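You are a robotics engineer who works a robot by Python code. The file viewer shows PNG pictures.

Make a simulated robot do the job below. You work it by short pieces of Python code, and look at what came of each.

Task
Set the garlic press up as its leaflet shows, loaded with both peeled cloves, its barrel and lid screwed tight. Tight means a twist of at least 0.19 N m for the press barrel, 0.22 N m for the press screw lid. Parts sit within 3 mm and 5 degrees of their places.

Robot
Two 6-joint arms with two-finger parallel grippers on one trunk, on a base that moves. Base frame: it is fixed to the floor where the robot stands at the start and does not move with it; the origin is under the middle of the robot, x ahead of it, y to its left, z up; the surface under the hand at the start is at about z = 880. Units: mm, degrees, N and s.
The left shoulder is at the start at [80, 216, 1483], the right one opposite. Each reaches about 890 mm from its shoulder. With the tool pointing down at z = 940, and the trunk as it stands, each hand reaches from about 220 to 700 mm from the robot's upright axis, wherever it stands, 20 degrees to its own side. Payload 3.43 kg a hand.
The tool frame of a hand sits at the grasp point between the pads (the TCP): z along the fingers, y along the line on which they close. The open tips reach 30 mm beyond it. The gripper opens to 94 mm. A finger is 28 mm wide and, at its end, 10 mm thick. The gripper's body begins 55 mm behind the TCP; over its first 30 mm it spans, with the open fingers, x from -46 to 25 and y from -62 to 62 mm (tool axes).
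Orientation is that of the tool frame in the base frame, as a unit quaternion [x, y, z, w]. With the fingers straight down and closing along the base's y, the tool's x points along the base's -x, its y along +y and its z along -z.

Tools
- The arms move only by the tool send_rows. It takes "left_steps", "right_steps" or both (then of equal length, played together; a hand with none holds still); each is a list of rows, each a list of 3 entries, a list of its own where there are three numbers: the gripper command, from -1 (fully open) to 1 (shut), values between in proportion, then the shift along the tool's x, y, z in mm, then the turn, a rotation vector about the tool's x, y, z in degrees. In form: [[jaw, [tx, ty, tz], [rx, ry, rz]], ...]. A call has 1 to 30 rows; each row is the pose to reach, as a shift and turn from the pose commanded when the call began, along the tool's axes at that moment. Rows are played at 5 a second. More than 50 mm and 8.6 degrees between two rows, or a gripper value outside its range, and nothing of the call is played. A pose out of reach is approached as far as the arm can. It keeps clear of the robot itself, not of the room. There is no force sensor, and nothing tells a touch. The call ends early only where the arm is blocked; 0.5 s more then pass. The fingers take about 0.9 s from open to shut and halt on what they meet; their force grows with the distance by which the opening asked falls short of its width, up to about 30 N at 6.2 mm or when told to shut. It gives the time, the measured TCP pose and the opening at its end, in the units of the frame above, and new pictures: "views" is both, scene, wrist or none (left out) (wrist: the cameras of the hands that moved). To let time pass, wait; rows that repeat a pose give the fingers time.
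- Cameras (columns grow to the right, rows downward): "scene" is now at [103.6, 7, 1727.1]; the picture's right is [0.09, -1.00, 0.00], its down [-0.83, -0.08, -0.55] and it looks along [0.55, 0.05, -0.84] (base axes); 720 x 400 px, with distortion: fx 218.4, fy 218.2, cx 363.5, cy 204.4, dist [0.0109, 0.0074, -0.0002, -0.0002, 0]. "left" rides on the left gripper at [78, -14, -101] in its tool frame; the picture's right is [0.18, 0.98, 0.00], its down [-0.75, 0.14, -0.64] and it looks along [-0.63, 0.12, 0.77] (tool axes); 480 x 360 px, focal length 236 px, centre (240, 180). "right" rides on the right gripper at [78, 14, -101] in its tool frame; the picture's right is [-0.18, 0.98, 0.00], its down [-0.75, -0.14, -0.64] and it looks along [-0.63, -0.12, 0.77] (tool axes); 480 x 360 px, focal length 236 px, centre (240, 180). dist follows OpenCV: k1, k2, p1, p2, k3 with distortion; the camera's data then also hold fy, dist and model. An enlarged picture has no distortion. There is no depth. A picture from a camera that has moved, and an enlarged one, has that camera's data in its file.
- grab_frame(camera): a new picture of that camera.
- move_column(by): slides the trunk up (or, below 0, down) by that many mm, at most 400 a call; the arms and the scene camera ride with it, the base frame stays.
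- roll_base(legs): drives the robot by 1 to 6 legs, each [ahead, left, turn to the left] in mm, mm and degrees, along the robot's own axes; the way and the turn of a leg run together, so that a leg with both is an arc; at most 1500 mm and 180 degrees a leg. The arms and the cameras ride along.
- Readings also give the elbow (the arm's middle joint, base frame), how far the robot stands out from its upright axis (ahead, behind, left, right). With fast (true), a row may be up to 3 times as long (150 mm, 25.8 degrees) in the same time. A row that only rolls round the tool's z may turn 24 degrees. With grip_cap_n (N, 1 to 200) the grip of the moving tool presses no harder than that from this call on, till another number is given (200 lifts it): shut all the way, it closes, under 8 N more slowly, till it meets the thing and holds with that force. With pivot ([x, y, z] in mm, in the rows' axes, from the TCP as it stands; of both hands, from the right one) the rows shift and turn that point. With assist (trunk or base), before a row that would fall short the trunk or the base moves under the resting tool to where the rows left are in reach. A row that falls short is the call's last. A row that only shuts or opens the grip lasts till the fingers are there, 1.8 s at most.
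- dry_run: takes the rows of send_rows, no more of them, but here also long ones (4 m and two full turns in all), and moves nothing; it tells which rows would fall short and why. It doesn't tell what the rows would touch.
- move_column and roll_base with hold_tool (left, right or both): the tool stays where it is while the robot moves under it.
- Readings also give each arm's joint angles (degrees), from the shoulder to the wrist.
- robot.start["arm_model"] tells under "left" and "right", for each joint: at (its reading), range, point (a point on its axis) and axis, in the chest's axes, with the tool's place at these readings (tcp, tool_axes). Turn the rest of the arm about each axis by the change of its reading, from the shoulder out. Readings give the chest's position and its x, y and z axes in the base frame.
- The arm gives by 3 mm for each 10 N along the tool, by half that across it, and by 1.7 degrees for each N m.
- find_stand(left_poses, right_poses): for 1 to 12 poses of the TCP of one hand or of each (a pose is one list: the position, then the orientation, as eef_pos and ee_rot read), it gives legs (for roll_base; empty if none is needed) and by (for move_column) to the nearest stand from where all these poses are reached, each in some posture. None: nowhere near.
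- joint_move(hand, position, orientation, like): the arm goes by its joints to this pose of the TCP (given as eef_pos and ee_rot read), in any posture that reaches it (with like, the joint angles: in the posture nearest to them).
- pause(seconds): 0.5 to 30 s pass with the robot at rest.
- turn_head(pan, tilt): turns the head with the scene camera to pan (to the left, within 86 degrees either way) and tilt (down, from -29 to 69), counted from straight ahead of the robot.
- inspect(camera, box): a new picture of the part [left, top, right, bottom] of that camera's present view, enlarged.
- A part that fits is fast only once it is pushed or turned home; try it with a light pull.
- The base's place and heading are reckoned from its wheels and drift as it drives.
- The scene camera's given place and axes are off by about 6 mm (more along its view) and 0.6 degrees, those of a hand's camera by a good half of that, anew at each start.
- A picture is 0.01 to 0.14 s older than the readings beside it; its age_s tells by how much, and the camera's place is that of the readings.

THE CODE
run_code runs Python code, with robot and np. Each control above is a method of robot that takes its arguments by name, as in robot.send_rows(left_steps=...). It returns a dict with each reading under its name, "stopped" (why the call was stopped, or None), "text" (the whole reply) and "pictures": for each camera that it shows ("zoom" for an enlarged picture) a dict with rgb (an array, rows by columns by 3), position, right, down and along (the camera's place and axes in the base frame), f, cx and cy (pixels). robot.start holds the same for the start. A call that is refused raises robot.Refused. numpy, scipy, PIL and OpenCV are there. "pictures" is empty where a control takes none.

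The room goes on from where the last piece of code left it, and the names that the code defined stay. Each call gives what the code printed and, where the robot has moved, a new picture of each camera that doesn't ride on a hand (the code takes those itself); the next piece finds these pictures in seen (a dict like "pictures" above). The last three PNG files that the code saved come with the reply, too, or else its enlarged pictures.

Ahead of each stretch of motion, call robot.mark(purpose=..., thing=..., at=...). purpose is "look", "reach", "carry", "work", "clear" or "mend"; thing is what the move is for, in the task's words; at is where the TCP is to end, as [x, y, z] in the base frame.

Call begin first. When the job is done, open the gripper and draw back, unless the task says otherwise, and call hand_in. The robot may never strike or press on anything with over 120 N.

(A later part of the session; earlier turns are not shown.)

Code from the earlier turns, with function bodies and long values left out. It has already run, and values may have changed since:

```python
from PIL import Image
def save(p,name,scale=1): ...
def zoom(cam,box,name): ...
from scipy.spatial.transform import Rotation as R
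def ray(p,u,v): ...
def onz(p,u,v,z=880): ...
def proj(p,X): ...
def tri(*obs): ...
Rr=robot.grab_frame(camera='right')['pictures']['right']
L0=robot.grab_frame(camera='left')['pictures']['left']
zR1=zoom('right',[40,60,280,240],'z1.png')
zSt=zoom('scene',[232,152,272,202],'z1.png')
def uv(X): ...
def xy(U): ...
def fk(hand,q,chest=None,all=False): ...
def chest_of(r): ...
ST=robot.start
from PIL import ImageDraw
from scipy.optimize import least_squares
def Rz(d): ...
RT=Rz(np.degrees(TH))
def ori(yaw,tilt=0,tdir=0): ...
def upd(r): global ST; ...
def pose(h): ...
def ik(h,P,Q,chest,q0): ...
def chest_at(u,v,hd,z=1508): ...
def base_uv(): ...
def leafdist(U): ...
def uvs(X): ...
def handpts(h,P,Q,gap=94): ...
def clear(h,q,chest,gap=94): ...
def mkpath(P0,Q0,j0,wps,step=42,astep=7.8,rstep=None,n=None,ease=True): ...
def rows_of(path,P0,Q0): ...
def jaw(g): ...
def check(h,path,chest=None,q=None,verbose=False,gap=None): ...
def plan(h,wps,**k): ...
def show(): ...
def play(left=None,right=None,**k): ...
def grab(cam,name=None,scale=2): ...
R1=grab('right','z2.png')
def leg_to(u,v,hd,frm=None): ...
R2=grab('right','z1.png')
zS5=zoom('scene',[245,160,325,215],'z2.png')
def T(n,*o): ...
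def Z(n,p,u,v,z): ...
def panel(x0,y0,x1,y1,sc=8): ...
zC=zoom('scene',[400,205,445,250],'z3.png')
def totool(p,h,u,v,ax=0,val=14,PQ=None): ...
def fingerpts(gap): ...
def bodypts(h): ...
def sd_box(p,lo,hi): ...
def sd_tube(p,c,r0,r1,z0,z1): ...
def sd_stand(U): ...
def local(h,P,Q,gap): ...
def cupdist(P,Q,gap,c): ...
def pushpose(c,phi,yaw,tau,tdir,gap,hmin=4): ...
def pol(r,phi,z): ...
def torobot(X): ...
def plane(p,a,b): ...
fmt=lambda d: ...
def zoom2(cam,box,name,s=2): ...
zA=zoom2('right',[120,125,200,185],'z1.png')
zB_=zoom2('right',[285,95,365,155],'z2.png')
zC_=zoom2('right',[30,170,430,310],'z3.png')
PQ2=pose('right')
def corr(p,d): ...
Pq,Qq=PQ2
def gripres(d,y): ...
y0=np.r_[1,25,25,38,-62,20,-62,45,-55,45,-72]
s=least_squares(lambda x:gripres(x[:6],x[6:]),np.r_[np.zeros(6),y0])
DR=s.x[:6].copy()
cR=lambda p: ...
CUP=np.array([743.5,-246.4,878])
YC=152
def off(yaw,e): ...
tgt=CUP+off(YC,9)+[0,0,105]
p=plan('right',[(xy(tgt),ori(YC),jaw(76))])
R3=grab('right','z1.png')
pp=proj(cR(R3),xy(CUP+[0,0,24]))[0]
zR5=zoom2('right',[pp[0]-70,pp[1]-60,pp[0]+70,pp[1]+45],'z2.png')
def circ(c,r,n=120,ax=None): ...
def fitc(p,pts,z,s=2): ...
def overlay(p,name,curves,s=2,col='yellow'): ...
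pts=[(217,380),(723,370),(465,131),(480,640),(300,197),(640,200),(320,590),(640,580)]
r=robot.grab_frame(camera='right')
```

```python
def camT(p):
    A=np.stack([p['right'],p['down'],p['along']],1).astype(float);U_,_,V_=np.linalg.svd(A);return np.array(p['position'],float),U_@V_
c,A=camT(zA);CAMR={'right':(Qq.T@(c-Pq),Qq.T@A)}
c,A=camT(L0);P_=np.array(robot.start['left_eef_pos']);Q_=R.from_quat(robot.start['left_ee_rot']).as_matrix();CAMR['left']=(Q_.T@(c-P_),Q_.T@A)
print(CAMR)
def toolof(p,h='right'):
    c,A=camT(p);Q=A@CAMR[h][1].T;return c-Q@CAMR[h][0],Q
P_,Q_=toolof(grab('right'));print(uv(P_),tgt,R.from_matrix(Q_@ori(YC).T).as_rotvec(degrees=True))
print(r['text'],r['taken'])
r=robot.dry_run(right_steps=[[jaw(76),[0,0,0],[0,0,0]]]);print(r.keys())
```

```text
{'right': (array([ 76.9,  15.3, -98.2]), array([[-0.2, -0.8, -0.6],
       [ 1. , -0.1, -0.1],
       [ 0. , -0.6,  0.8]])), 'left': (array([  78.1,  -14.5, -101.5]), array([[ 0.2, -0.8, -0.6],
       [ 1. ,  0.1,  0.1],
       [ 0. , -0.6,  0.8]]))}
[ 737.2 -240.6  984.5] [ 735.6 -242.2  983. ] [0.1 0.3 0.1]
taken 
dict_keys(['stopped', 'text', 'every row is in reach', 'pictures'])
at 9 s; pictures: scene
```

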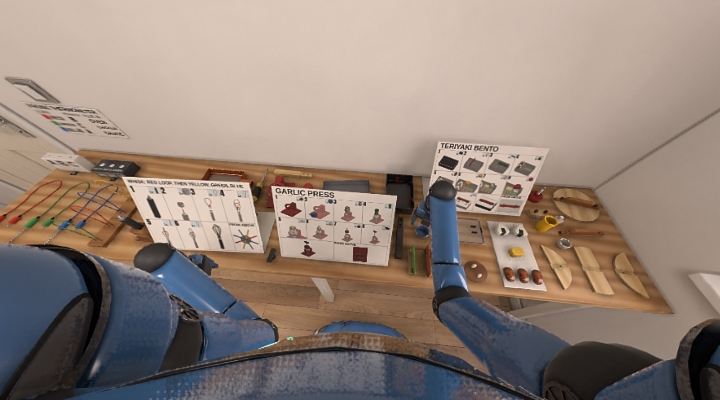

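```python
np.set_printoptions(precision=2)
c,A=camT(Rr);P_=np.array(robot.start['right_eef_pos']);Q_=R.from_quat(robot.start['right_ee_rot']).as_matrix();CAMR['right']=(Q_.T@(c-P_),Q_.T@A);print(CAMR['right'])
ml=CAMR['left'];M=np.diag([1,-1,1.]);print(M@ml[0],M@ml[1]@np.diag([-1,1,1.]))
CAMR['right']=((CAMR['right'][0]+M@ml[0])/2,R.from_matrix([CAMR['right'][1],M@ml[1]@np.diag([-1,1,1.])]).mean().as_matrix())
Pq,Qq=toolof(zA)
s=least_squares(lambda x:gripres(x[:6],x[6:]),np.r_[np.zeros(6),y0]);print(s.x,s.cost);print(s.fun)
DR=s.x[:6].copy()
P_,Q_=toolof(grab('right'));print(uv(P_),tgt,R.from_matrix(Q_@ori(YC).T).as_rotvec(degrees=True))
T('cup',(cR(R1),173,51.5),(cR(zR1),383,180))
for z in(898,902,906): print(fitc(cR(zR5),pts,z))
T('knife hole',(cR(R3),225/2,217/2),(cR(R1),372/2,208/2),(cR(Rr),576/2,308/2))
T('leaflet foot',(cR(R3),206/2,285/2),(cR(R2),642/2,20/2))
T('leaflet foot',(cR(R3),206/2,285/2),(cR(R1),418/2,225/2))
T('gusset',(cR(R3),135/2,377/2),(cR(R2),656/2,132/2))
```

```text
(array([  78.4 ,   15.4 , -101.36]), array([[-0.18, -0.75, -0.63],
       [ 0.98, -0.14, -0.12],
       [-0.  , -0.64,  0.77]]))
[  78.1   14.5 -101.5] [[-0.18 -0.75 -0.63]
 [ 0.98 -0.14 -0.12]
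 [-0.   -0.64  0.77]]
[  1.86   2.12   2.69  -0.1    0.41  -0.11   0.99  24.55  23.77  38.46 -62.87  21.13 -63.03  46.25 -54.35  45.97 -72.54] 6.48767992418721
[-0.04 -0.38  0.62  2.16 -0.07  0.35 -0.18 -1.94 -0.12 -0.33 -0.03  0.27  0.03 -0.22  0.08  0.21  0.33 -0.17  0.29  0.21 -0.37 -0.22 -0.23  0.13 -0.17 -0.15 -0.41  0.53
  0.6   0.77 -0.3   1.18 -0.31]
[ 735.66 -239.91  981.47] [ 735.55 -242.17  983.  ] [0.23 0.44 0.11]
cup [ 744.65 -245.45  901.05] [0.3, 0.3]
[ 742.66 -244.8   898.     28.74    0.16]
[ 743.79 -245.78  902.     28.11    0.16]
[ 744.93 -246.76  906.     27.49    0.15]
knife hole [ 794.73 -157.62  896.67] [1.0, 1.4, 0.7]
leaflet foot [ 782.87 -103.53  873.45] [2.6, 2.6]
leaflet foot [ 780.86 -107.75  880.58] [0.9, 0.9]
gusset [773.45 -24.11 882.43] [1.1, 1.1]
at 9 s; pictures: none, as the robot has not moved
```

```python
np.set_printoptions(precision=1)
CAMR['right']=(np.array([78.2,14.6,-101.4]),CAMR['right'][1])
def pose(h): return toolof(robot.grab_frame(camera=h)['pictures'][h],h)
CUP=np.array([744,-246,879.])
g=CUP+off(YC,9)+[0,0,43]
p=plan('right',[(xy(g),ori(YC),jaw(72))],step=30)
p+=[(p[-1][0],p[-1][1],1)]
robot.mark(purpose='reach',thing='blue cup',at=[float(x) for x in xy(g)])
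play(right=p,grip_cap_n=12);show()
R4=grab('right','z1.png');print(uv(pose('right')[0]))
zR6=zoom2('right',[140,70,340,220],'z2.png')
```

```text
right at [ 736.9 -241.5  920.7] err [ 0.9  0.3 -1.3] rot err 0.7 gap 54.4
left uv [458.6 481.1 991.1] gap 94.0 q [60.9, 0.2, 0.0, 110.1, 0.2, -110.4, -130.7]
right uv [ 736.9 -241.5  920.7] gap 54.4 q [-1.6, 14.9, 0.0, 79.3, -0.1, -93.6, -150.7]
t 12.0 base [207.7 -35.7  -0.1] chest z 1482.3
[ 736.9 -241.5  920.7]
at 12 s; pictures: scene, z1.png, z2.png
```

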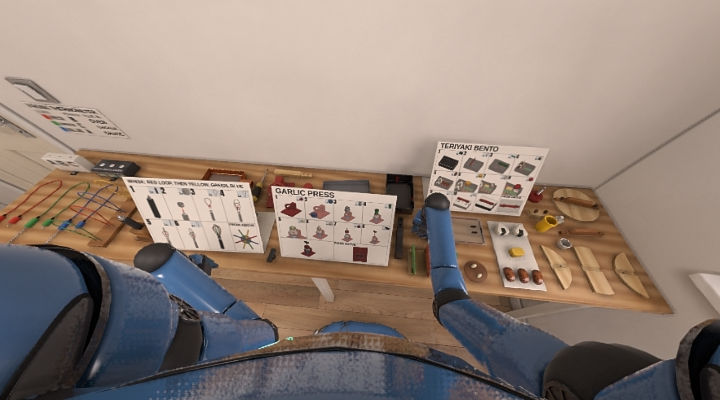

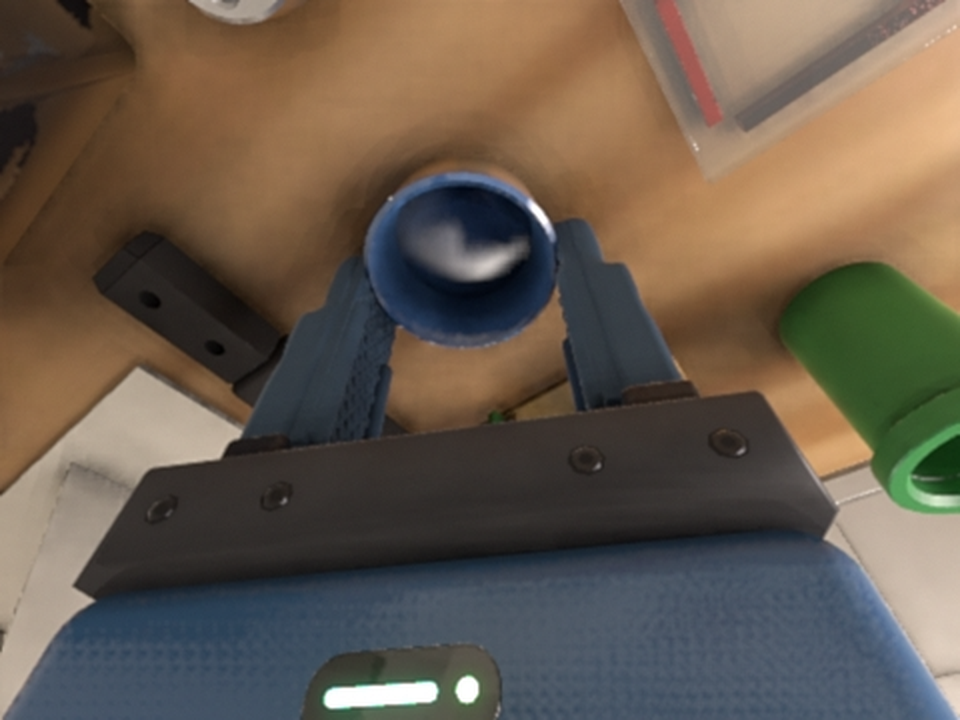

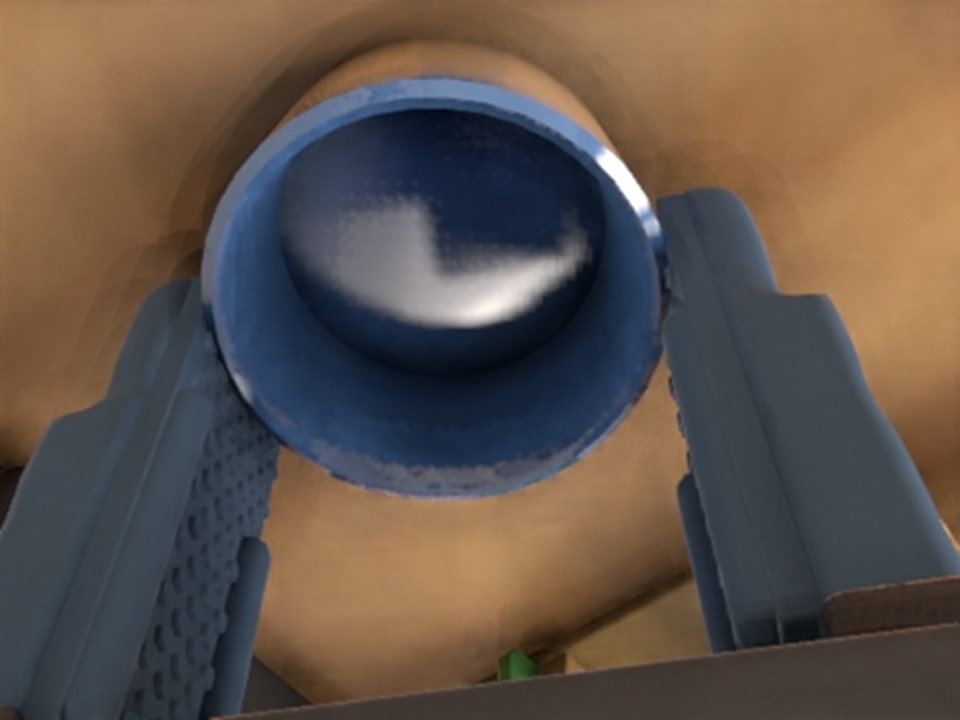

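```python
ptsC=[(202,290),(664,260),(430,75),(450,501),(265,137),(607,150),(283,447),(620,433)]
for z in(900,903,906): print(fitc(cR(zR6),ptsC,z))
PQ4=pose('right')
robot.mark(purpose='carry',thing='blue cup',at=[float(x) for x in xy([835,368,934])])
upd(robot.move_column(by=25));show();print(ST['trunk travel left (down, up)'])
def sim_leg(h,lg,q=None,b=None,gap=56,n=9,z=None):
    b=base_uv() if b is None else b;q=np.array(ST[h+'_joint angles']) if q is None else q
    for f in np.linspace(0,1,n):
        t=np.radians(lg[2])*f
        V=np.eye(2) if abs(t)<1e-6 else np.array([[np.sin(t),-(1-np.cos(t))],[1-np.cos(t),np.sin(t)]])/t
        d=Rz(b[2])[:2,:2]@V@(np.array(lg[:2])*f);bb=np.r_[b[:2]+d,b[2]+np.degrees(t)]
        ch=chest_at(*bb,z=z or ST['chest position'][2]);P,Q=fk(h,q,ch)
        print('  base',bb,'tcp',uv(P),clear(h,q,ch,gap),'umax %.0f'%uvs(handpts(h,P,Q,gap))[:,0].max())
W1=(455,-85,45)
b=base_uv();rel=Rz(-45)@(np.array([895,350,0])-[455,-85,0]);st=np.r_[b[:2],0]+Rz(b[2])@rel+[0,0,1078];print(st)
p=plan('right',[(xy([790,-225,1020]),ori(158),1),(xy([835,-150,1070]),ori(168),1),(xy(st),ori(222-45+b[2]),1)])
q=check('right',p,gap=56,verbose=True)
lg=leg_to(*W1);print(lg);sim_leg('right',lg,q);sim_leg('left',lg,gap=94,n=4)
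```

```text
[ 744.4 -244.3  900.    28.4    0.6]
[ 745.7 -245.4  903.    27.7    0.6]
[ 746.9 -246.6  906.    27.     0.6]
left uv [ 458.7  480.4 1014.1] gap 94.0 q [61.0, 0.2, 0.0, 110.1, 0.2, -110.4, -130.8]
right uv [ 737.5 -241.6  946.1] gap 54.4 q [-1.7, 15.0, 0.0, 79.2, -0.2, -93.6, -150.7]
t 13.0 base [207.7 -35.7  -0.1] chest z 1507.4
[-839.0, 1.0]
[ 826.4  -40.3 1078. ]
0 [ 749.8 -241.9  964.3] [  -1.8   17.2    0.    79.    -0.1  -95.7 -151.8] err 0.0 [261.4 102.4  97.2  68.4]
1 [ 772.8 -235.5  996.4] [  -2.5   21.4    0.    78.4   -0.   -99.6 -153.6] err 0.0 [246.7 103.9  94.8  63.9]
2 [ 794.7 -220.8 1026.3] [  -4.    25.9    0.    76.8   -0.  -102.7 -155.2] err 0.0 [231.3 102.3  88.8  56.5]
3 [ 814.6 -195.6 1050. ] [  -6.6   30.3    0.    73.9   -0.  -104.2 -156.4] err 0.0 [216.   95.4  78.8  55.2]
4 [ 831.  -163.4 1066.7] [  -9.7   34.4    0.    69.8   -0.  -104.2 -157. ] err 0.0 [201.8  86.8  72.5  59.1]
5 [ 838.5 -124.8 1073.3] [ -13.5   37.4    0.    65.7   -0.  -103.1 -157. ] err 0.0 [191.6  76.7  66.7  57.1]
6 [ 836.7  -85.1 1076.7] [ -17.4   39.2    0.    63.1   -0.  -102.3 -156.4] err 0.0 [186.   72.1  64.   50.1]
7 [ 830.3  -53.7 1077.9] [ -20.5   40.     0.    61.8   -0.  -101.8 -155.6] err 0.0 [184.5  73.6  58.6  43.1]
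8 [ 826.4  -40.3 1078. ] [ -21.9   40.3    0.    61.4   -0.  -101.7 -155.2] err 0.0 [184.6  74.6  55.1  39.1]
right rows 9 ik err 0.0 clear(ua,fa,wr,hand) [184.5  72.1  55.1  39.1] q_end [ -21.9   40.3    0.    61.4   -0.  -101.7 -155.2]
[215.21449690140824, -143.7009653530767, 45.1]
  base [207.7 -35.7  -0.1] tcp [ 826.6  -36.  1078.2] [183.5  74.7  55.3  39.5] umax 925
  base [235.4 -52.3   5.5] tcp [ 851.4    8.1 1078.2] [148.5  68.   78.3  64.6] umax 951
  base [264.6 -66.2  11.2] tcp [ 871.7   54.5 1078.2] [116.7  61.3  97.6  79.2] umax 974
  base [295.1 -77.1  16.8] tcp [ 887.3  102.6 1078.2] [ 91.   54.8 112.6  89.7] umax 991
  base [326.4 -85.   22.5] tcp [ 898.2  152.  1078.2] [ 71.7  53.9 123.1  96.1] umax 1003
  base [358.4 -89.7  28.1] tcp [ 904.1  202.3 1078.2] [ 58.9  57.9 128.9  98.1] umax 1008
  base [390.7 -91.3  33.7] tcp [ 905.1  252.9 1078.2] [ 52.9  62.5 129.8  95.8] umax 1008
  base [423.  -89.8  39.4] tcp [ 901.1  303.3 1078.2] [ 52.5  67.3 125.9  89.3] umax 1001
  base [455. -85.  45.] tcp [ 892.1  353.2 1078.2] [ 56.   72.5 112.6  72.4] umax 989
  base [207.7 -35.7  -0.1] tcp [ 458.   483.9 1015.8] [317.2 249.9 198.1 119.5] umax 532
  base [284.8 -73.8  14.9] tcp [ 391.8  492.9 1015.8] [309.3 303.1 255.5 179.9] umax 469
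  base [369.2 -90.6  30. ] tcp [ 325.5  484.4 1015.8] [296.9 313.9 313.  244.4] umax 400
  base [455. -85.  45.] tcp [ 263.7  459.1 1015.8] [280.9 297.9 366.5 311.3] umax 331
at 13 s; pictures: scene
```

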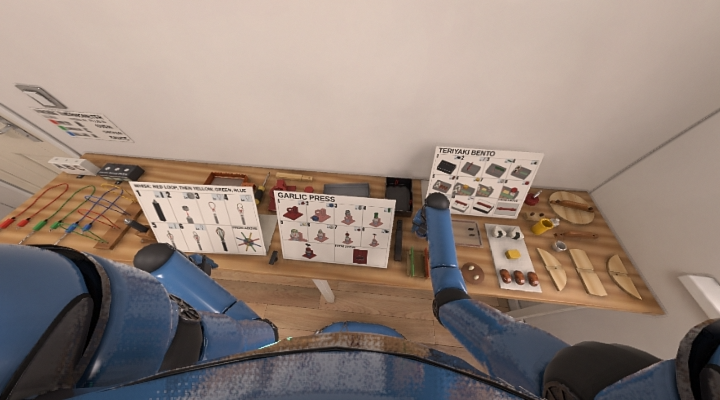

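```python
play(right=p)
R5=grab('right')
r=upd(robot.roll_base(legs=[leg_to(*W1)]));show()
R6=grab('right','z1.png');L3=grab('left','z2.png');print(uv(pose('right')[0]))
```

```text
right at [ 826.9  -39.8 1078.5] err [0.5 0.5 0.5] rot err 0.5 gap 54.4
STOPPED stopped in leg 1: the robot was blocked (the scanner: something stands in the base's way); the commanded pose is now the measured one
left uv [ 316.3  479.1 1014.5] gap 94.0 q [61.0, 0.2, 0.0, 110.1, 0.2, -110.5, -130.8]
right uv [ 909.6  242.4 1078.3] gap 54.4 q [-21.7, 40.6, 0.0, 61.0, -0.2, -102.0, -155.2]
t 21.5 base [388.5 -95.7  33.1] chest z 1507.2
[ 909.6  242.4 1078.3]
at 22 s; pictures: scene, z1.png, z2.png
```

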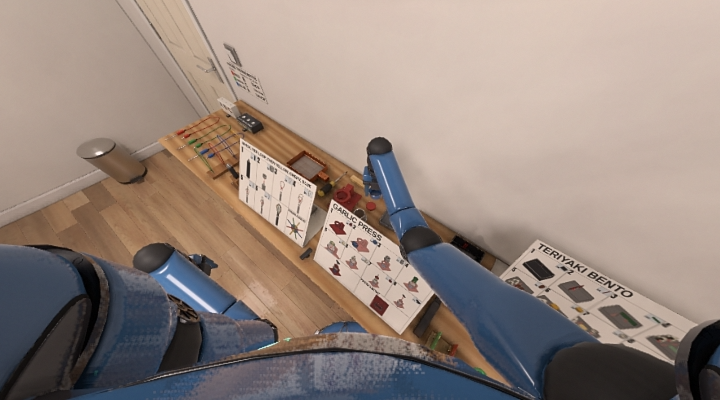

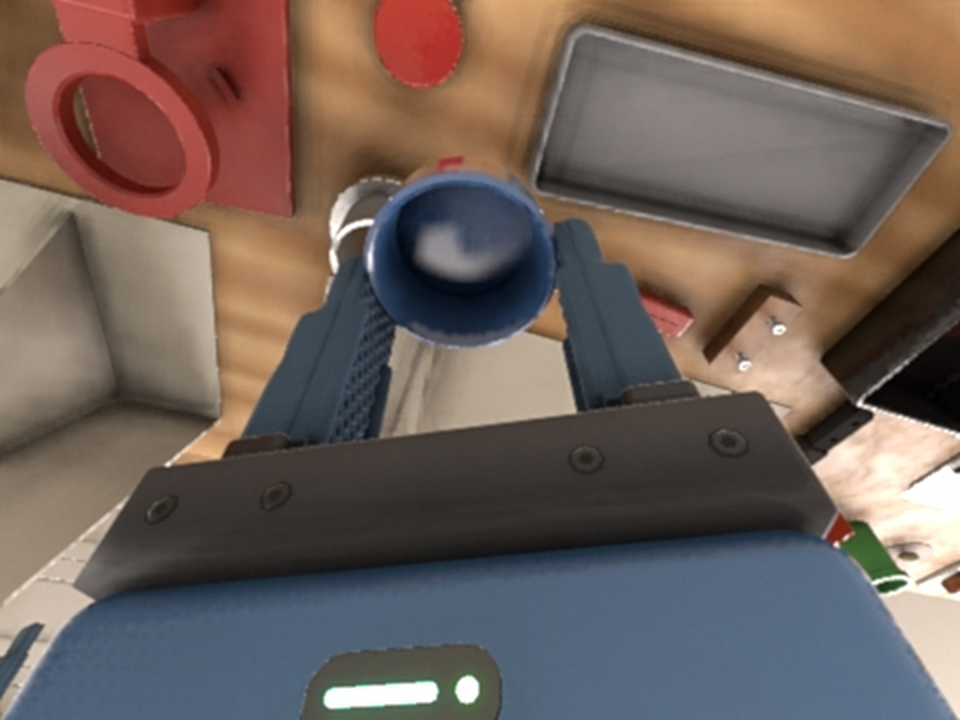

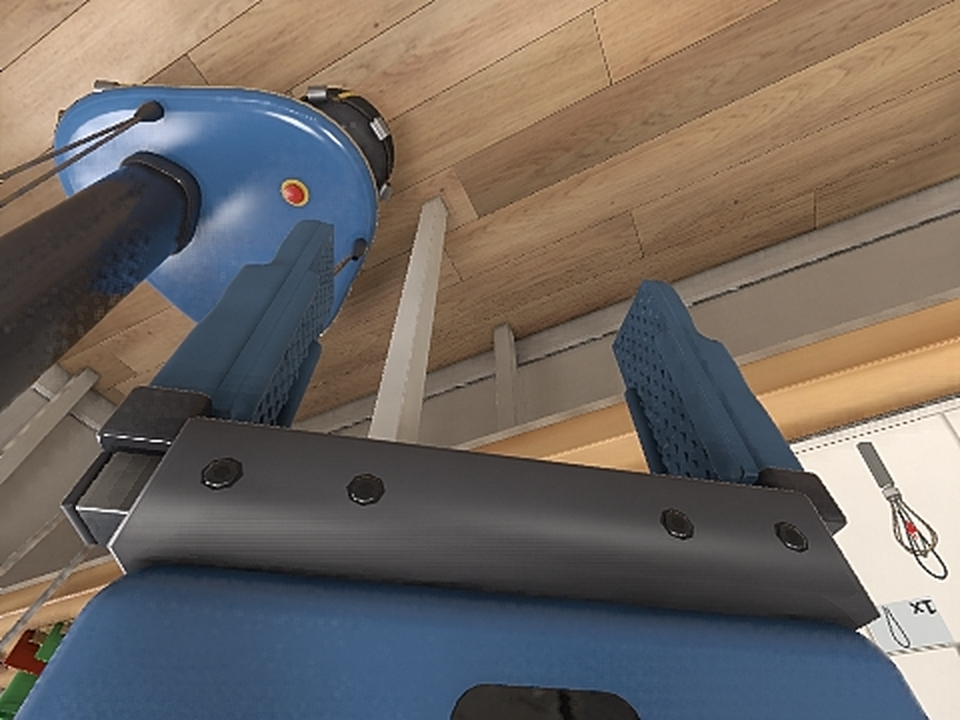

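```python
print(r['text'])
lg_=onz(L3,434/2,200/2,0);print('leg',uv(lg_),torobot(lg_))
zW4=zoom2('left',[0,190,120,360],'z1.png')
zW5=zoom2('left',[130,30,270,200],'z2.png')
zS8=zoom2('scene',[290,165,410,265],'z3.png')
```

```text
time_s: 21.5
left_eef_pos: [205.7, 536.0, 1014.3]
left_ee_rot: [0.21, 0.978, 0.0, 0.002]
left_finger_gap: 94.0
left_joint angles: [61.0, 0.2, 0.0, 110.1, 0.2, -110.5, -130.8]
left_elbow: [294.0, 236.1, 1145.3]
right_eef_pos: [836.1, 435.9, 1079.5]
right_ee_rot: [0.932, 0.361, -0.001, 0.004]
right_finger_gap: 54.4
right_joint angles: [-21.7, 40.6, 0.0, 61.0, -0.2, -102.0, -155.2]
right_elbow: [712.9, 142.6, 1254.1]
trunk travel left (down, up): [-838.0, 2.0]
robot x, y, heading: [400.0, -8.6, 45.7]
stands out: [724.0, 360.0, 615.0, 344.0]
chest position: [401.7, -6.1, 1507.2]
chest axes: [[0.7004, 0.7137, -0.0002], [-0.7137, 0.7004, -0.0001], [0.0001, 0.0002, 1.0]]
head pan, tilt: [5.4, 56.8]
stopped in leg 1: the robot was blocked (the scanner: something stands in the base's way); the commanded pose is now the measured one
leg [588.4 219.2   0. ] [339.4 154.5   0. ]
at 22 s; pictures: z1.png, z2.png, z3.png
```

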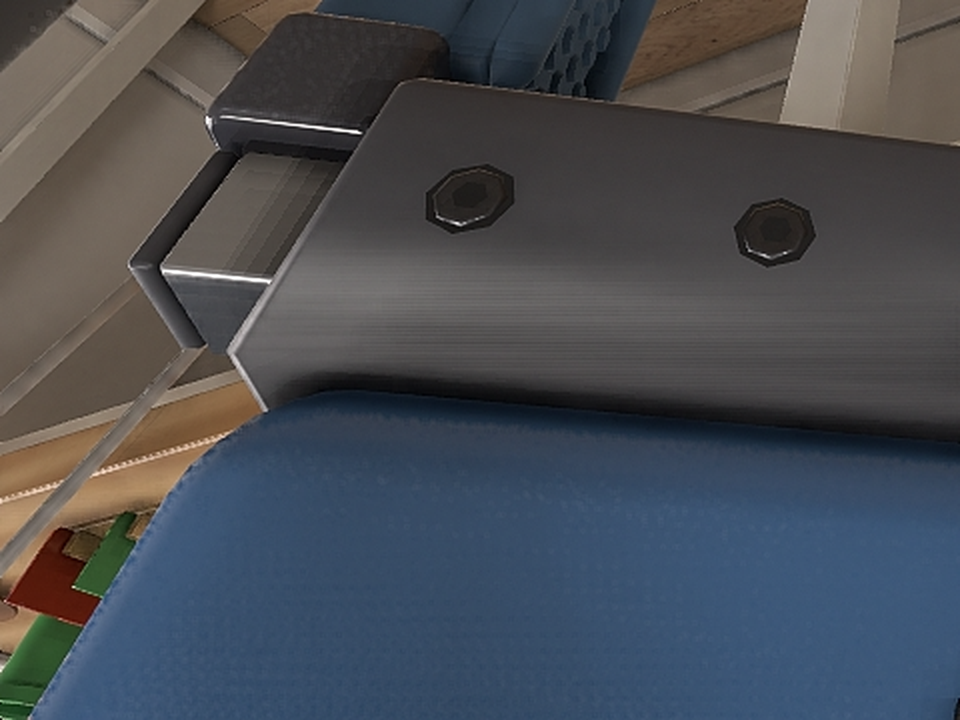

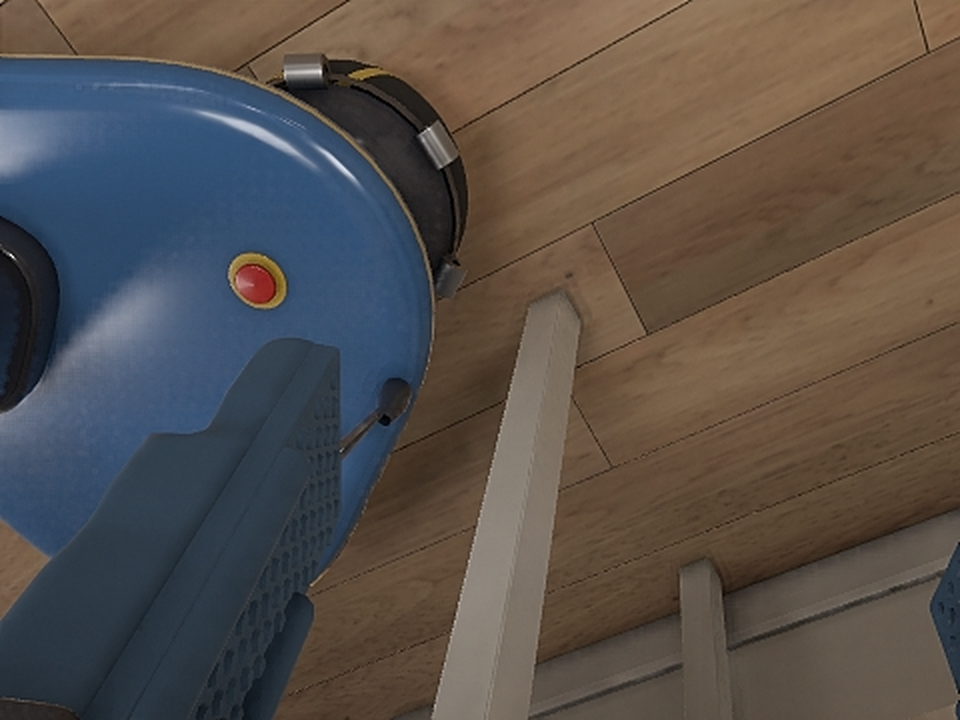

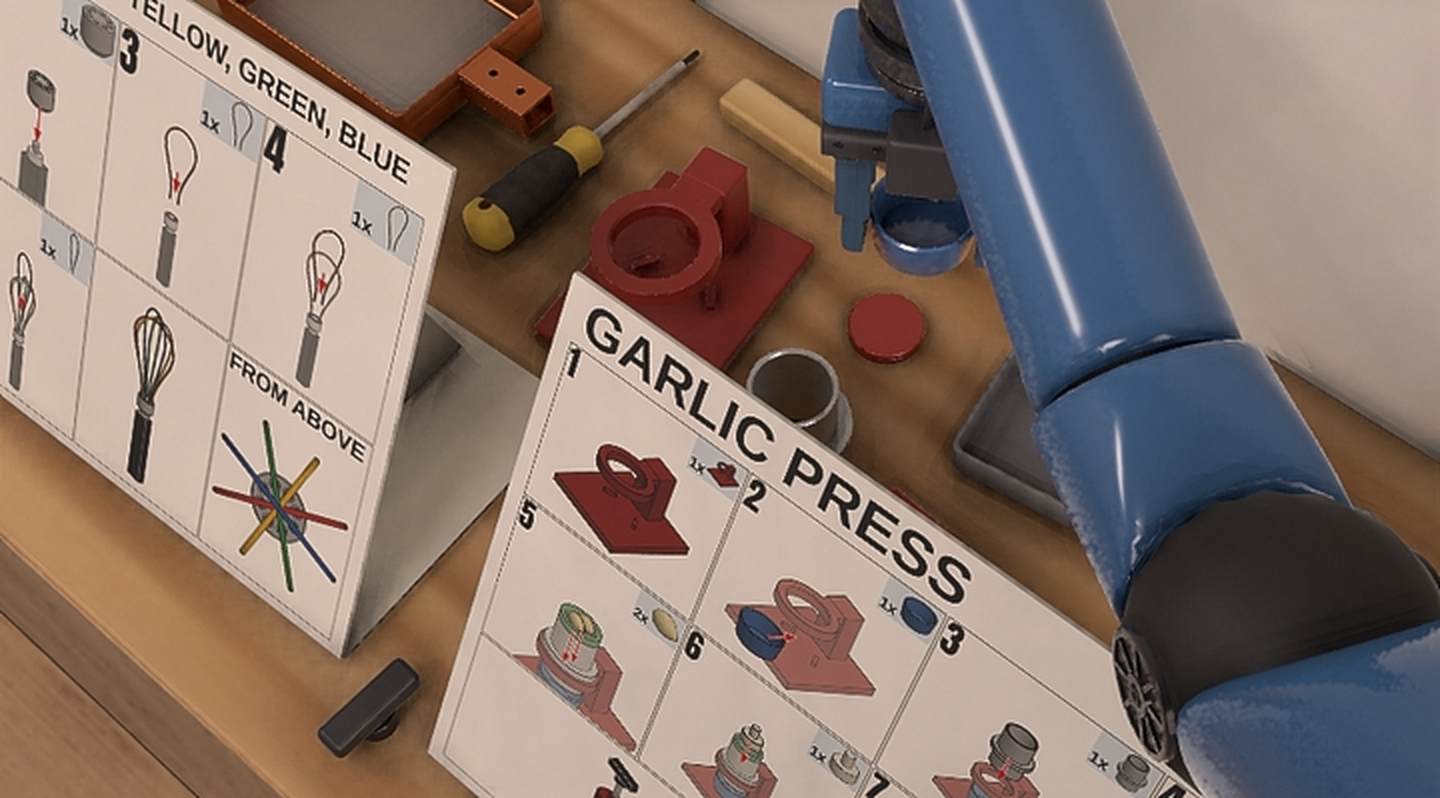

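```python
def fromrobot(X):
    x,y,h=ST['robot x, y, heading'];return Rz(h)@np.array(X,float)+[x,y,0]
An=fromrobot([220.7,121.9,306])
for a,b in(((135,280),(0,410)),((195,350),(0,572))):
    o,n=plane(zW4,(a[0]/2,a[1]/2),(b[0]/2,b[1]/2));print('dist of front anchor to plane',(An-o)@n)
    for z in(800,870,950):
        pass
    o,d=ray(zW4,b[0]/2,b[1]/2);print([torobot(o+d*t) for t in(400,500,600,700,800)])
zR7=zoom2('right',[0,0,200,150],'z1.png')
zR8=zoom2('right',[140,60,260,170],'z2.png')
zS9=zoom2('scene',[322,175,378,225],'z3.png')
```

```text
dist of front anchor to plane -20.632072129637322
[array([113.2, 223.4, 990. ]), array([ 88.3, 131.8, 958.6]), array([ 63.3,  40.2, 927.2]), array([ 38.4, -51.4, 895.8]), array([  13.4, -143. ,  864.4])]
dist of front anchor to plane -2.9356661612511488
[array([ 133.1,  209.4, 1021.5]), array([113.1, 114.3, 998. ]), array([ 93.1,  19.1, 974.5]), array([ 73.1, -76. , 951. ]), array([  53.2, -171.1,  927.5])]
at 22 s; pictures: z1.png, z2.png, z3.png
```

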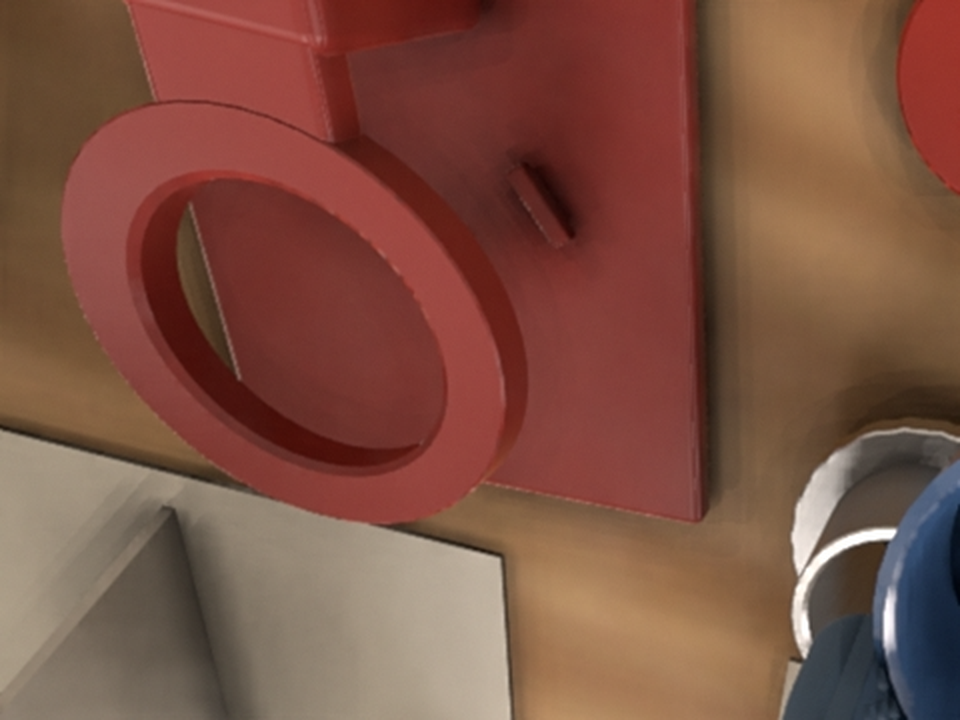

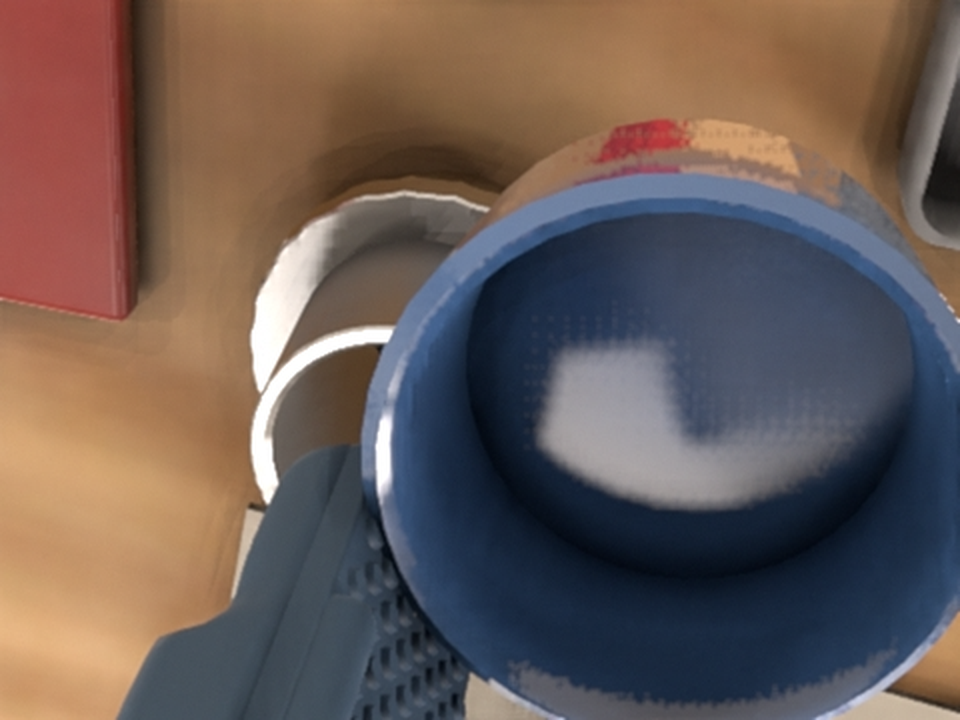

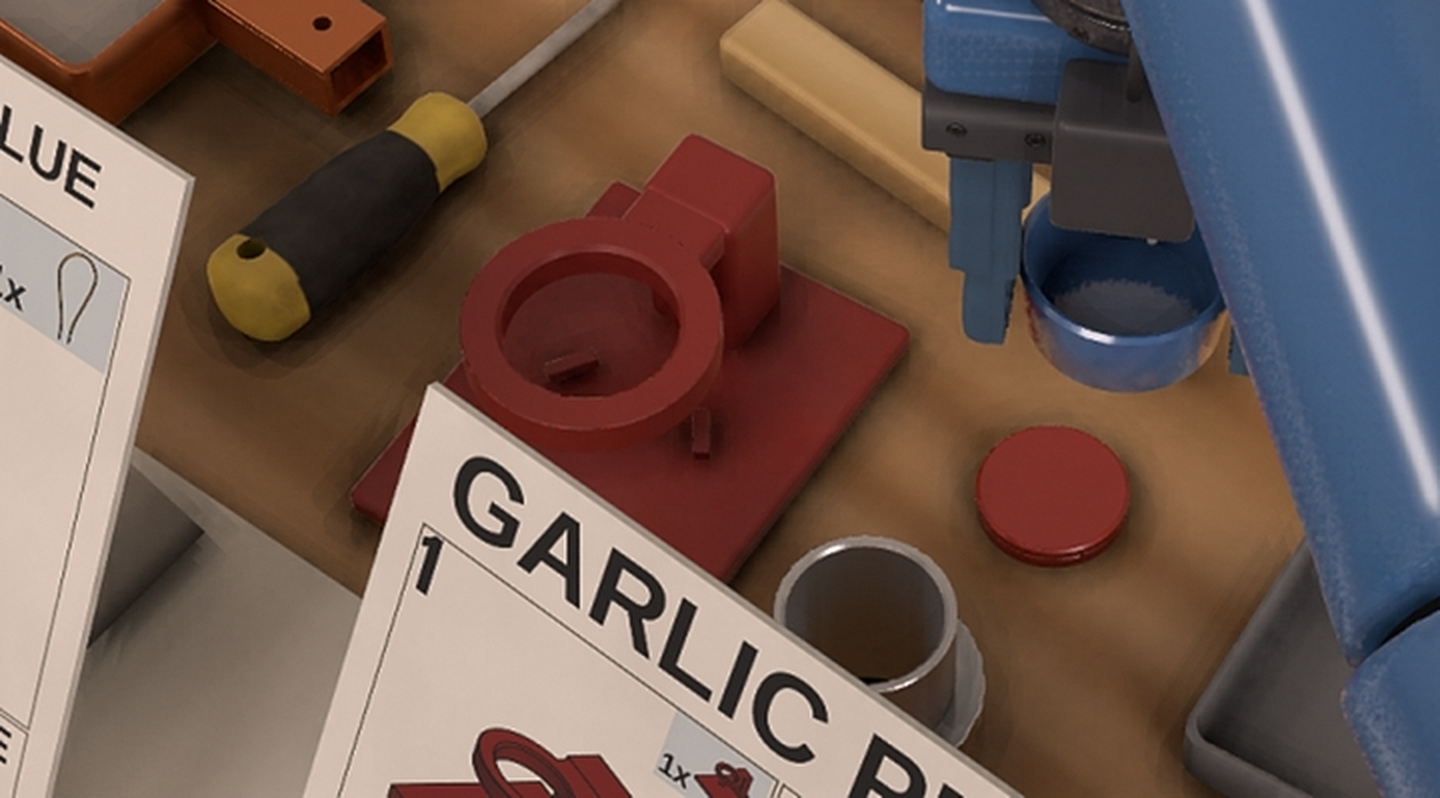

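```python
cur=[]
for a in([65,-260,306],[0,-250,306],[-100,-200,306],[-230,-110,306]):
    cur.append(uvs(np.array([fromrobot(np.array(a)+t*(np.array([-40,-80,1450])-a)) for t in np.linspace(0,.55,12)])))
overlay(L3,'z1.png',cur)
c7=cR(zR7)
ringpts=[(62,220),(85,150),(185,100),(330,142),(440,245),(505,400),(480,485),(380,523),(260,490),(130,380)]
for z in(948,952,956): print('ring',fitc(c7,ringpts,z))
for z in(888,892):
  Z('FR',c7,700,521,z);Z('FL',c7,240,380,z);Z('Redge',c7,688,10,z)
Z('lug a',c7,510,175,894);Z('lug b',c7,558,248,894);Z('lug a2',c7,523,163,894);Z('lug b2',c7,571,238,894)
Z('whisk foot',c7,502,555,883)
c8=cR(zR8)
for z in(948,952,956): print('barrel',fitc(c8,[(390,326),(330,334),(280,368),(252,430),(257,480)],z))
print('flange',fitc(c8,[(480,203),(400,191),(330,208),(280,255),(252,330),(258,380)],915))
Z('garlic foot',c8,248,506,883)
for z in(952,): print('scene ring',fitc(zS9,[(460,320),(590,218),(722,320),(590,427),(500,245),(690,390)],z),'barrel',fitc(zS9,[(776,605),(865,537),(958,615),(900,688),(810,552),(935,565)],z))
Z('gTL',zS9,430,385,1146);Z('wTR',zS9,188,178,1146);Z('g edge',zS9,1010,797,1146)
```

```text
ring [870.1 396.  948.   37.1   0.5]
ring [872.1 393.8 952.   36.5   0.5]
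ring [874.  391.5 956.   35.9   0.5]
FR [696.8  58.8 888. ]
FL [723.3 391.6 888. ]
Redge [981.7 213.5 888. ]
FR [700.7  61.7 892. ]
FL [726.9 389.9 892. ]
Redge [981.7 214.2 892. ]
lug a [896.7 265.8 894. ]
lug b [870.4 233.  894. ]
lug a2 [903.9 261.4 894. ]
lug b2 [877.6 228.4 894. ]
whisk foot [599.7 192.7 883. ]
barrel [845.8 274.6 948.   24.9   0.1]
barrel [848.2 274.5 952.   24.5   0.1]
barrel [850.6 274.3 956.   24.1   0.1]
flange [847.7 274.6 915.   32.4   0.3]
garlic foot [644.2 217.3 883. ]
scene ring [863.7 400.2 952.   37.1   1. ] barrel [836.5 278.3 952.   24.5   0.4]
gTL [ 720.   181.6 1146. ]
wTR [ 733.6  325.  1146. ]
g edge [ 719.   -75.5 1146. ]
at 22 s; pictures: z1.png
```

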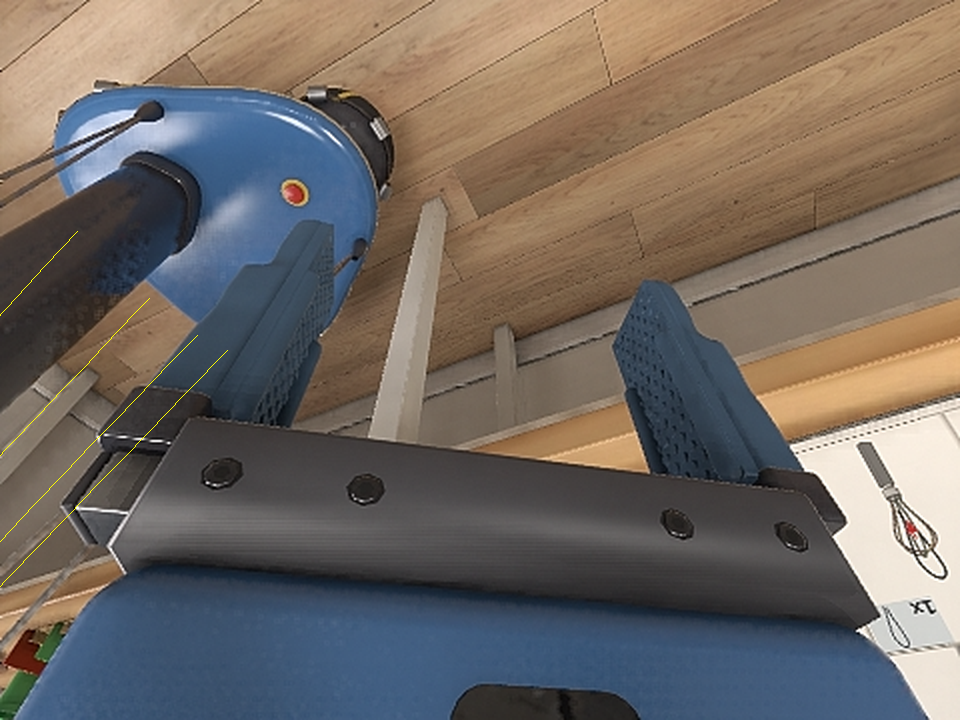

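```python
def Z2(n,p,u,v,z): return Z(n,p,u/2,v/2,z)
a=Z2('FR',c7,700,521,888);b=Z2('FL',c7,240,380,888);c=Z2('Redge',c7,688,10,888)
print('width',np.linalg.norm(a-b),'yaw',np.degrees(np.arctan2((c-a)[1],(c-a)[0])),np.degrees(np.arctan2(-(b-a)[0],(b-a)[1])))
for n,u,v in(('lug a',510,175),('lug b',558,248),('lug a2',523,163),('lug b2',571,238)): Z2(n,c7,u,v,892)
Z2('whisk foot',c7,502,555,883);Z2('whisk foot',c7,0,428,883);Z2('garlic foot',c8,248,506,883);Z2('garlic foot',cR(R6),562,341,883);Z2('garlic foot',cR(R6),790,408,883)
Z2('gTL',zS9,430,385,1146);Z2('wTR',zS9,188,178,1146);Z2('g edge',zS9,1010,797,1146)
Z2('s FL',zS9,350,497,888);Z2('s BR',zS9,908,328,888);Z2('s whisk foot',zS9,360,597,883)
Z2('wBR',zS8,335,650,884);Z2('gBL',zS8,429,750,884);Z2('handle',zS8,369,703,904)
T('gTL',(zSt,352,43),(zS5,261,186),(zS9,215,192.5))
T('FL',(c7,120,190),(zS9,175,248.5))
```

```text
FR [825.  334.7 888. ]
FL [825.  443.8 888. ]
Redge [936.1 347.1 888. ]
width 109.06554774986671 yaw 6.322132787023599 -0.024988265590154116
lug a [894.3 379.9 892. ]
lug b [882.7 369.8 892. ]
lug a2 [897.6 377.2 892. ]
lug b2 [885.8 367.1 892. ]
whisk foot [794.3 386.4 883. ]
whisk foot [789.1 505.9 883. ]
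garlic foot [787.2 307.1 883. ]
garlic foot [787.1 124.1 883. ]
garlic foot [ 784.9 -106.6  883. ]
gTL [ 735.2  310.9 1146. ]
wTR [ 742.9  390.4 1146. ]
g edge [ 733.6  154.7 1146. ]
s FL [802.6 448.  888. ]
s BR [952.6 356.8 888. ]
s whisk foot [781.1 424.5 883. ]
wBR [591.4 392.9 884. ]
gBL [583.8 314.9 884. ]
handle [579.7 348.4 904. ]
gTL [ 736.1  316.6 1146.2] [3.7, 1.4, 5.1]
FL [811.6 460.1 863.7] [1.2, 1.2]
at 22 s; pictures: none, as the robot has not moved
```

```python
LEAF=[dict(u0=588,u1=744,v0=-110,v1=311,z1=1147),dict(u0=596,u1=752,v0=386,v1=815,z1=1147),dict(u0=862,u1=1015,v0=-680,v1=-255,z1=1150)]
CS=np.array([871.,395,888]);SYAW=6.3;BAR=np.array([847.,274.5,878])
def pol(r,phi,z): return CS+np.array([-r*np.cos(np.radians(phi+SYAW)),-r*np.sin(np.radians(phi+SYAW)),z])
def tcp_for(X,Q,tl): return xy(X)-Q@np.array(tl,float)
CUPT=PQ4[1].T@(xy([745.3,-245.2,878])-PQ4[0]);print('cup bottom in tool',CUPT)
PH=38;YW=180+PH+SYAW
def seq():
    S=[]
    Q=ori(YW,5,250);S.append(('above',tcp_for(pol(70,PH,72),Q,CUPT),Q,55))
    Q=ori(YW,6,250);S.append(('down',tcp_for(pol(69,PH,15),Q,CUPT),Q,55))
    Q=ori(YW);S.append(('set',tcp_for(pol(34,PH,0),Q,CUPT),Q,55))
    Q=ori(YW,8,235);S.append(('back',tcp_for(pol(76,PH,13),Q,[0,0,30]),Q,14))
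    Q=ori(YW);S.append(('push',tcp_for(pol(54,PH,13),Q,[0,0,30]),Q,14))
    Q=ori(YW,5,YW);S.append(('enter',tcp_for(pol(7,PH,20),Q,[0,0,30]),Q,0))
    Q=ori(YW-15,5,20);S.append(('home',tcp_for(pol(-8,10,9),Q,[0,0,30]),Q,0))
    Q=ori(YW);S.append(('barrel',xy(BAR+[0,0,86]),Q,60))
    Q=ori(YW);S.append(('barring',xy(CS+[0,0,158]),Q,50))
    return S
q0=np.array([0,45,0,30,0,-70,-150.])
for base in[(450,-185,70),(450,-170,70),(450,-140,70)]:
  ch=chest_at(*base,z=1507);print(base,'leg dist',np.hypot(588-base[0],219-base[1]))
  for n,P,Q,gap in seq():
      q,e=ik('right',P,Q,ch,q0)
      print('  ',n,uv(P),'e%.1f'%e,q,clear('right',q,ch,gap),fmt(local('right',P,Q,gap)))
```

```text
cup bottom in tool [ 8.7 -0.4 42.8]
(450, -185, 70) leg dist 426.91919610155736
   above [ 816.2  343.3 1003.4] e0.0 [  -5.3   36.2    0.    55.2    0.5  -96.4 -148.9] [34.7 22.1 33.4 20.3] ring 38.6 col 84.0 plate 84.2 barrel 25.8
   down [817.2 344.7 946.4] e0.0 [  -5.2   41.3    0.    35.4    0.5  -82.7 -149.2] [57.4 19.2 33.6 36.2] ring 26.5 col 74.9 plate 28.4 barrel 4.1
   set [840.7 364.9 930.8] e0.0 [  -3.7   47.     0.    21.5   -0.   -68.4 -150.6] [86.  34.4 49.8 57.5] ring 0.8 col 45.9 plate 12.8 barrel 22.3
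   back [819.  345.3 930.7] e0.8 [  -4.3   51.1    0.    12.5    2.8  -71.1 -151.1] [107.6  35.9  44.   47.1] ring 18.0 col 54.3 plate 10.8 barrel 22.0
   push [832.4 357.3 931. ] e0.0 [  -4.3   41.4    0.    32.4   -0.   -73.8 -150. ] [58.4 19.1 44.  52.1] ring 3.3 col 58.1 plate 13.0 barrel 28.9
   enter [867.9 391.9 937.9] e31.6 [  -1.2   53.3    0.    12.5    2.4  -67.2 -154. ] [122.3  69.4  75.7  66.4] ring 2.5 col 15.9 plate 18.8 barrel 54.6
   home [876.2 396.4 926.9] e22.3 [  -2.6   51.8    0.    12.5   -4.5  -59.3 -134.6] [112.6  51.2  60.5  77.8] ring 1.7 col 10.2 plate 7.7 barrel 34.0
   barrel [847.  274.5 964. ] e0.0 [   0.    21.7    0.    72.2   -0.   -93.9 -154.3] [-17.2 -13.5  61.1  52.4] ring 55.2 col 104.4 plate 51.3 barrel 5.0
   barring [ 871.  395. 1046.] e0.0 [  -1.7   47.5    0.    42.1   -0.   -89.7 -152.6] [90.5 82.8 77.3 43. ] ring 65.5 col 65.6 plate 128.0 barrel 94.3
(450, -170, 70) leg dist 412.7529527453438
   above [ 816.2  343.3 1003.4] e0.0 [  -4.9   33.     0.    60.8    0.4  -98.8 -149.3] [21.7 13.5 33.4 20.3] ring 38.6 col 84.0 plate 84.2 barrel 25.8
   down [817.2 344.7 946.4] e0.0 [  -4.8   36.6    0.    44.1    0.5  -86.7 -149.5] [36.2  7.6 33.6 36.2] ring 26.5 col 74.9 plate 28.4 barrel 4.1
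   set [840.7 364.9 930.8] e0.0 [  -3.2   39.6    0.    35.8   -0.   -75.4 -151.1] [50.1 18.5 49.8 57.5] ring 0.8 col 45.9 plate 12.8 barrel 22.3
   back [819.  345.3 930.7] e0.0 [  -3.9   40.7    0.    33.2    2.6  -81.6 -151. ] [55.2 18.4 44.1 47.2] ring 18.0 col 54.3 plate 10.8 barrel 22.0
   push [832.4 357.3 931. ] e0.0 [  -3.9   36.3    0.    41.8   -0.   -78.2 -150.4] [35.3  6.5 44.  52.1] ring 3.3 col 58.1 plate 13.0 barrel 28.9
   enter [867.9 391.9 937.9] e21.2 [  -0.7   52.9    0.    12.5    2.3  -67.8 -154.5] [120.3  69.6  78.6  71.3] ring 2.5 col 15.9 plate 18.8 barrel 54.6
   home [876.2 396.4 926.9] e11.7 [  -2.2   51.3    0.    12.5   -4.5  -59.8 -135. ] [110.4  51.4  62.6  82.7] ring 1.7 col 10.2 plate 7.7 barrel 34.0
   barrel [847.  274.5 964. ] e0.0 [   0.6   19.2    0.    76.    -0.   -95.2 -154.9] [-23.3 -19.7  61.1  52.4] ring 55.2 col 104.4 plate 51.3 barrel 5.0
   barring [ 871.  395. 1046.] e0.0 [  -1.3   43.5    0.    49.8   -0.   -93.3 -153. ] [70.2 70.4 77.3 43. ] ring 65.5 col 65.6 plate 128.0 barrel 94.3
(450, -140, 70) leg dist 384.61019227264376
   above [ 816.2  343.3 1003.4] e0.0 [  -4.1   27.3    0.    70.3    0.4 -102.6 -150.2] [ 1.  -0.4 33.4 20.3] ring 38.6 col 84.0 plate 84.2 barrel 25.8
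   down [817.2 344.7 946.4] e0.0 [  -4.    29.4    0.    56.6    0.4  -92.  -150.3] [ 7.8 -9.9 33.6 36.2] ring 26.5 col 74.9 plate 28.4 barrel 4.1
   set [840.7 364.9 930.8] e0.0 [  -2.3   31.2    0.    50.8   -0.   -82.  -152. ] [14.5 -1.1 49.8 57.5] ring 0.8 col 45.9 plate 12.8 barrel 22.3
   back [819.  345.3 930.7] e0.0 [  -3.    31.9    0.    49.3    2.5  -88.8 -151.5] [17.  -2.9 44.1 47.2] ring 18.0 col 54.3 plate 10.8 barrel 22.0
   push [832.4 357.3 931. ] e0.0 [  -2.9   28.9    0.    54.8   -0.   -83.7 -151.4] [ 5.9 -9.6 44.  52.1] ring 3.3 col 58.1 plate 13.0 barrel 28.9
   enter [867.9 391.9 937.9] e0.6 [   0.3   51.9    0.    12.5    2.3  -68.9 -155.5] [116.3  69.8  86.5  81.4] ring 2.5 col 15.9 plate 18.8 barrel 54.6
   home [876.2 396.4 926.9] e0.0 [  -1.3   40.8    0.    32.5   -4.1  -70.3 -136.7] [57.3 29.1 66.6 88.4] ring 1.7 col 10.2 plate 7.7 barrel 34.0
   barrel [847.  274.5 964. ] e0.0 [   2.    14.4    0.    82.8   -0.   -97.3 -156.3] [-30.1 -30.4  61.1  52.4] ring 55.2 col 104.4 plate 51.3 barrel 5.0
   barring [ 871.  395. 1046.] e0.0 [  -0.3   37.     0.    61.6   -0.   -98.6 -154. ] [40.  51.8 77.3 43. ] ring 65.5 col 65.6 plate 128.0 barrel 94.3
at 22 s; pictures: none, as the robot has not moved
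```

```python
def bases(lg,n=9,b=None):
    b=base_uv() if b is None else b;out=[]
    for f in np.linspace(0,1,n):
        t=np.radians(lg[2])*f
        V=np.eye(2) if abs(t)<1e-6 else np.array([[np.sin(t),-(1-np.cos(t))],[1-np.cos(t),np.sin(t)]])/t
        d=Rz(b[2])[:2,:2]@V@(np.array(lg[:2])*f);out.append(np.r_[b[:2]+d,b[2]+np.degrees(t)])
    return out
def sim_hold(h,lg,P,Q,q,gap=56,z=None):
    for bb in bases(lg):
        ch=chest_at(*bb,z=z or ST['chest position'][2]);q,e=ik(h,P,Q,ch,q);print('  base',bb,'leg %.0f'%np.hypot(588-bb[0],219-bb[1]),'e%.1f'%e,q,clear(h,q,ch,gap))
    return q
W1=(450,-183,70)
Pm,Qm=xy([880,315,1075]),ori(221)
p=plan('right',[(Pm,Qm,1)]);q=check('right',p,gap=56)
lg=leg_to(*W1);print(lg);sim_hold('right',lg,Pm,Qm,q)
print(uv(fk('right',ST['right_joint angles'],chest_of(ST))[0]),uv(pose('right')[0]),uv(chest_of(ST)[0]),base_uv())
```

```text
right rows 4 ik err 0.0 clear(ua,fa,wr,hand) [63.4 68.2 99.3 64.1] q_end [ -27.9   51.8    0.    39.     0.   -90.8 -160.2]
[-30.687271055190905, -104.28083179177236, 36.9]
  base [388.5 -95.7  33.1] leg 373 e0.0 [ -27.6   52.6    0.    37.4    0.   -90.  -160.3] [115.9  98.4  99.3  64. ]
  base [ 392.9 -108.5   37.7] leg 381 e0.0 [ -24.1   49.5    0.    43.5    0.   -93.  -159.2] [99.  88.5 99.3 64. ]
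  base [ 398.4 -120.9   42.3] leg 389 e0.0 [ -20.6   46.7    0.    48.9    0.   -95.6 -158.1] [84.1 80.2 99.3 64. ]
  base [ 404.8 -132.9   46.9] leg 397 e0.0 [ -17.    44.     0.    54.    -0.   -98.  -157.1] [70.6 73.2 99.3 64. ]
  base [ 412.2 -144.3   51.5] leg 404 e0.0 [ -13.3   41.4    0.    58.7   -0.  -100.2 -156.1] [58.3 67.1 99.3 64. ]
  base [ 420.4 -155.1   56.2] leg 410 e0.0 [  -9.6   38.9    0.    63.3   -0.  -102.2 -155.2] [47.  60.3 99.3 64. ]
  base [ 429.5 -165.2   60.8] leg 416 e0.0 [  -5.8   36.5    0.    67.7   -0.  -104.2 -154.4] [36.7 52.8 99.3 64. ]
  base [ 439.4 -174.5   65.4] leg 421 e0.0 [  -2.    34.1    0.    71.9   -0.  -106.  -153.6] [27.3 44.3 99.3 64. ]
  base [ 450. -183.   70.] leg 425 e0.0 [   1.9   31.7    0.    76.    -0.  -107.7 -152.9] [19.  36.  99.3 64. ]
[ 911.7  242.  1078.9] [ 909.6  242.4 1078.3] [ 390.7  -93.6 1507.2] [388.5 -95.7  33.1]
at 22 s; pictures: none, as the robot has not moved
```

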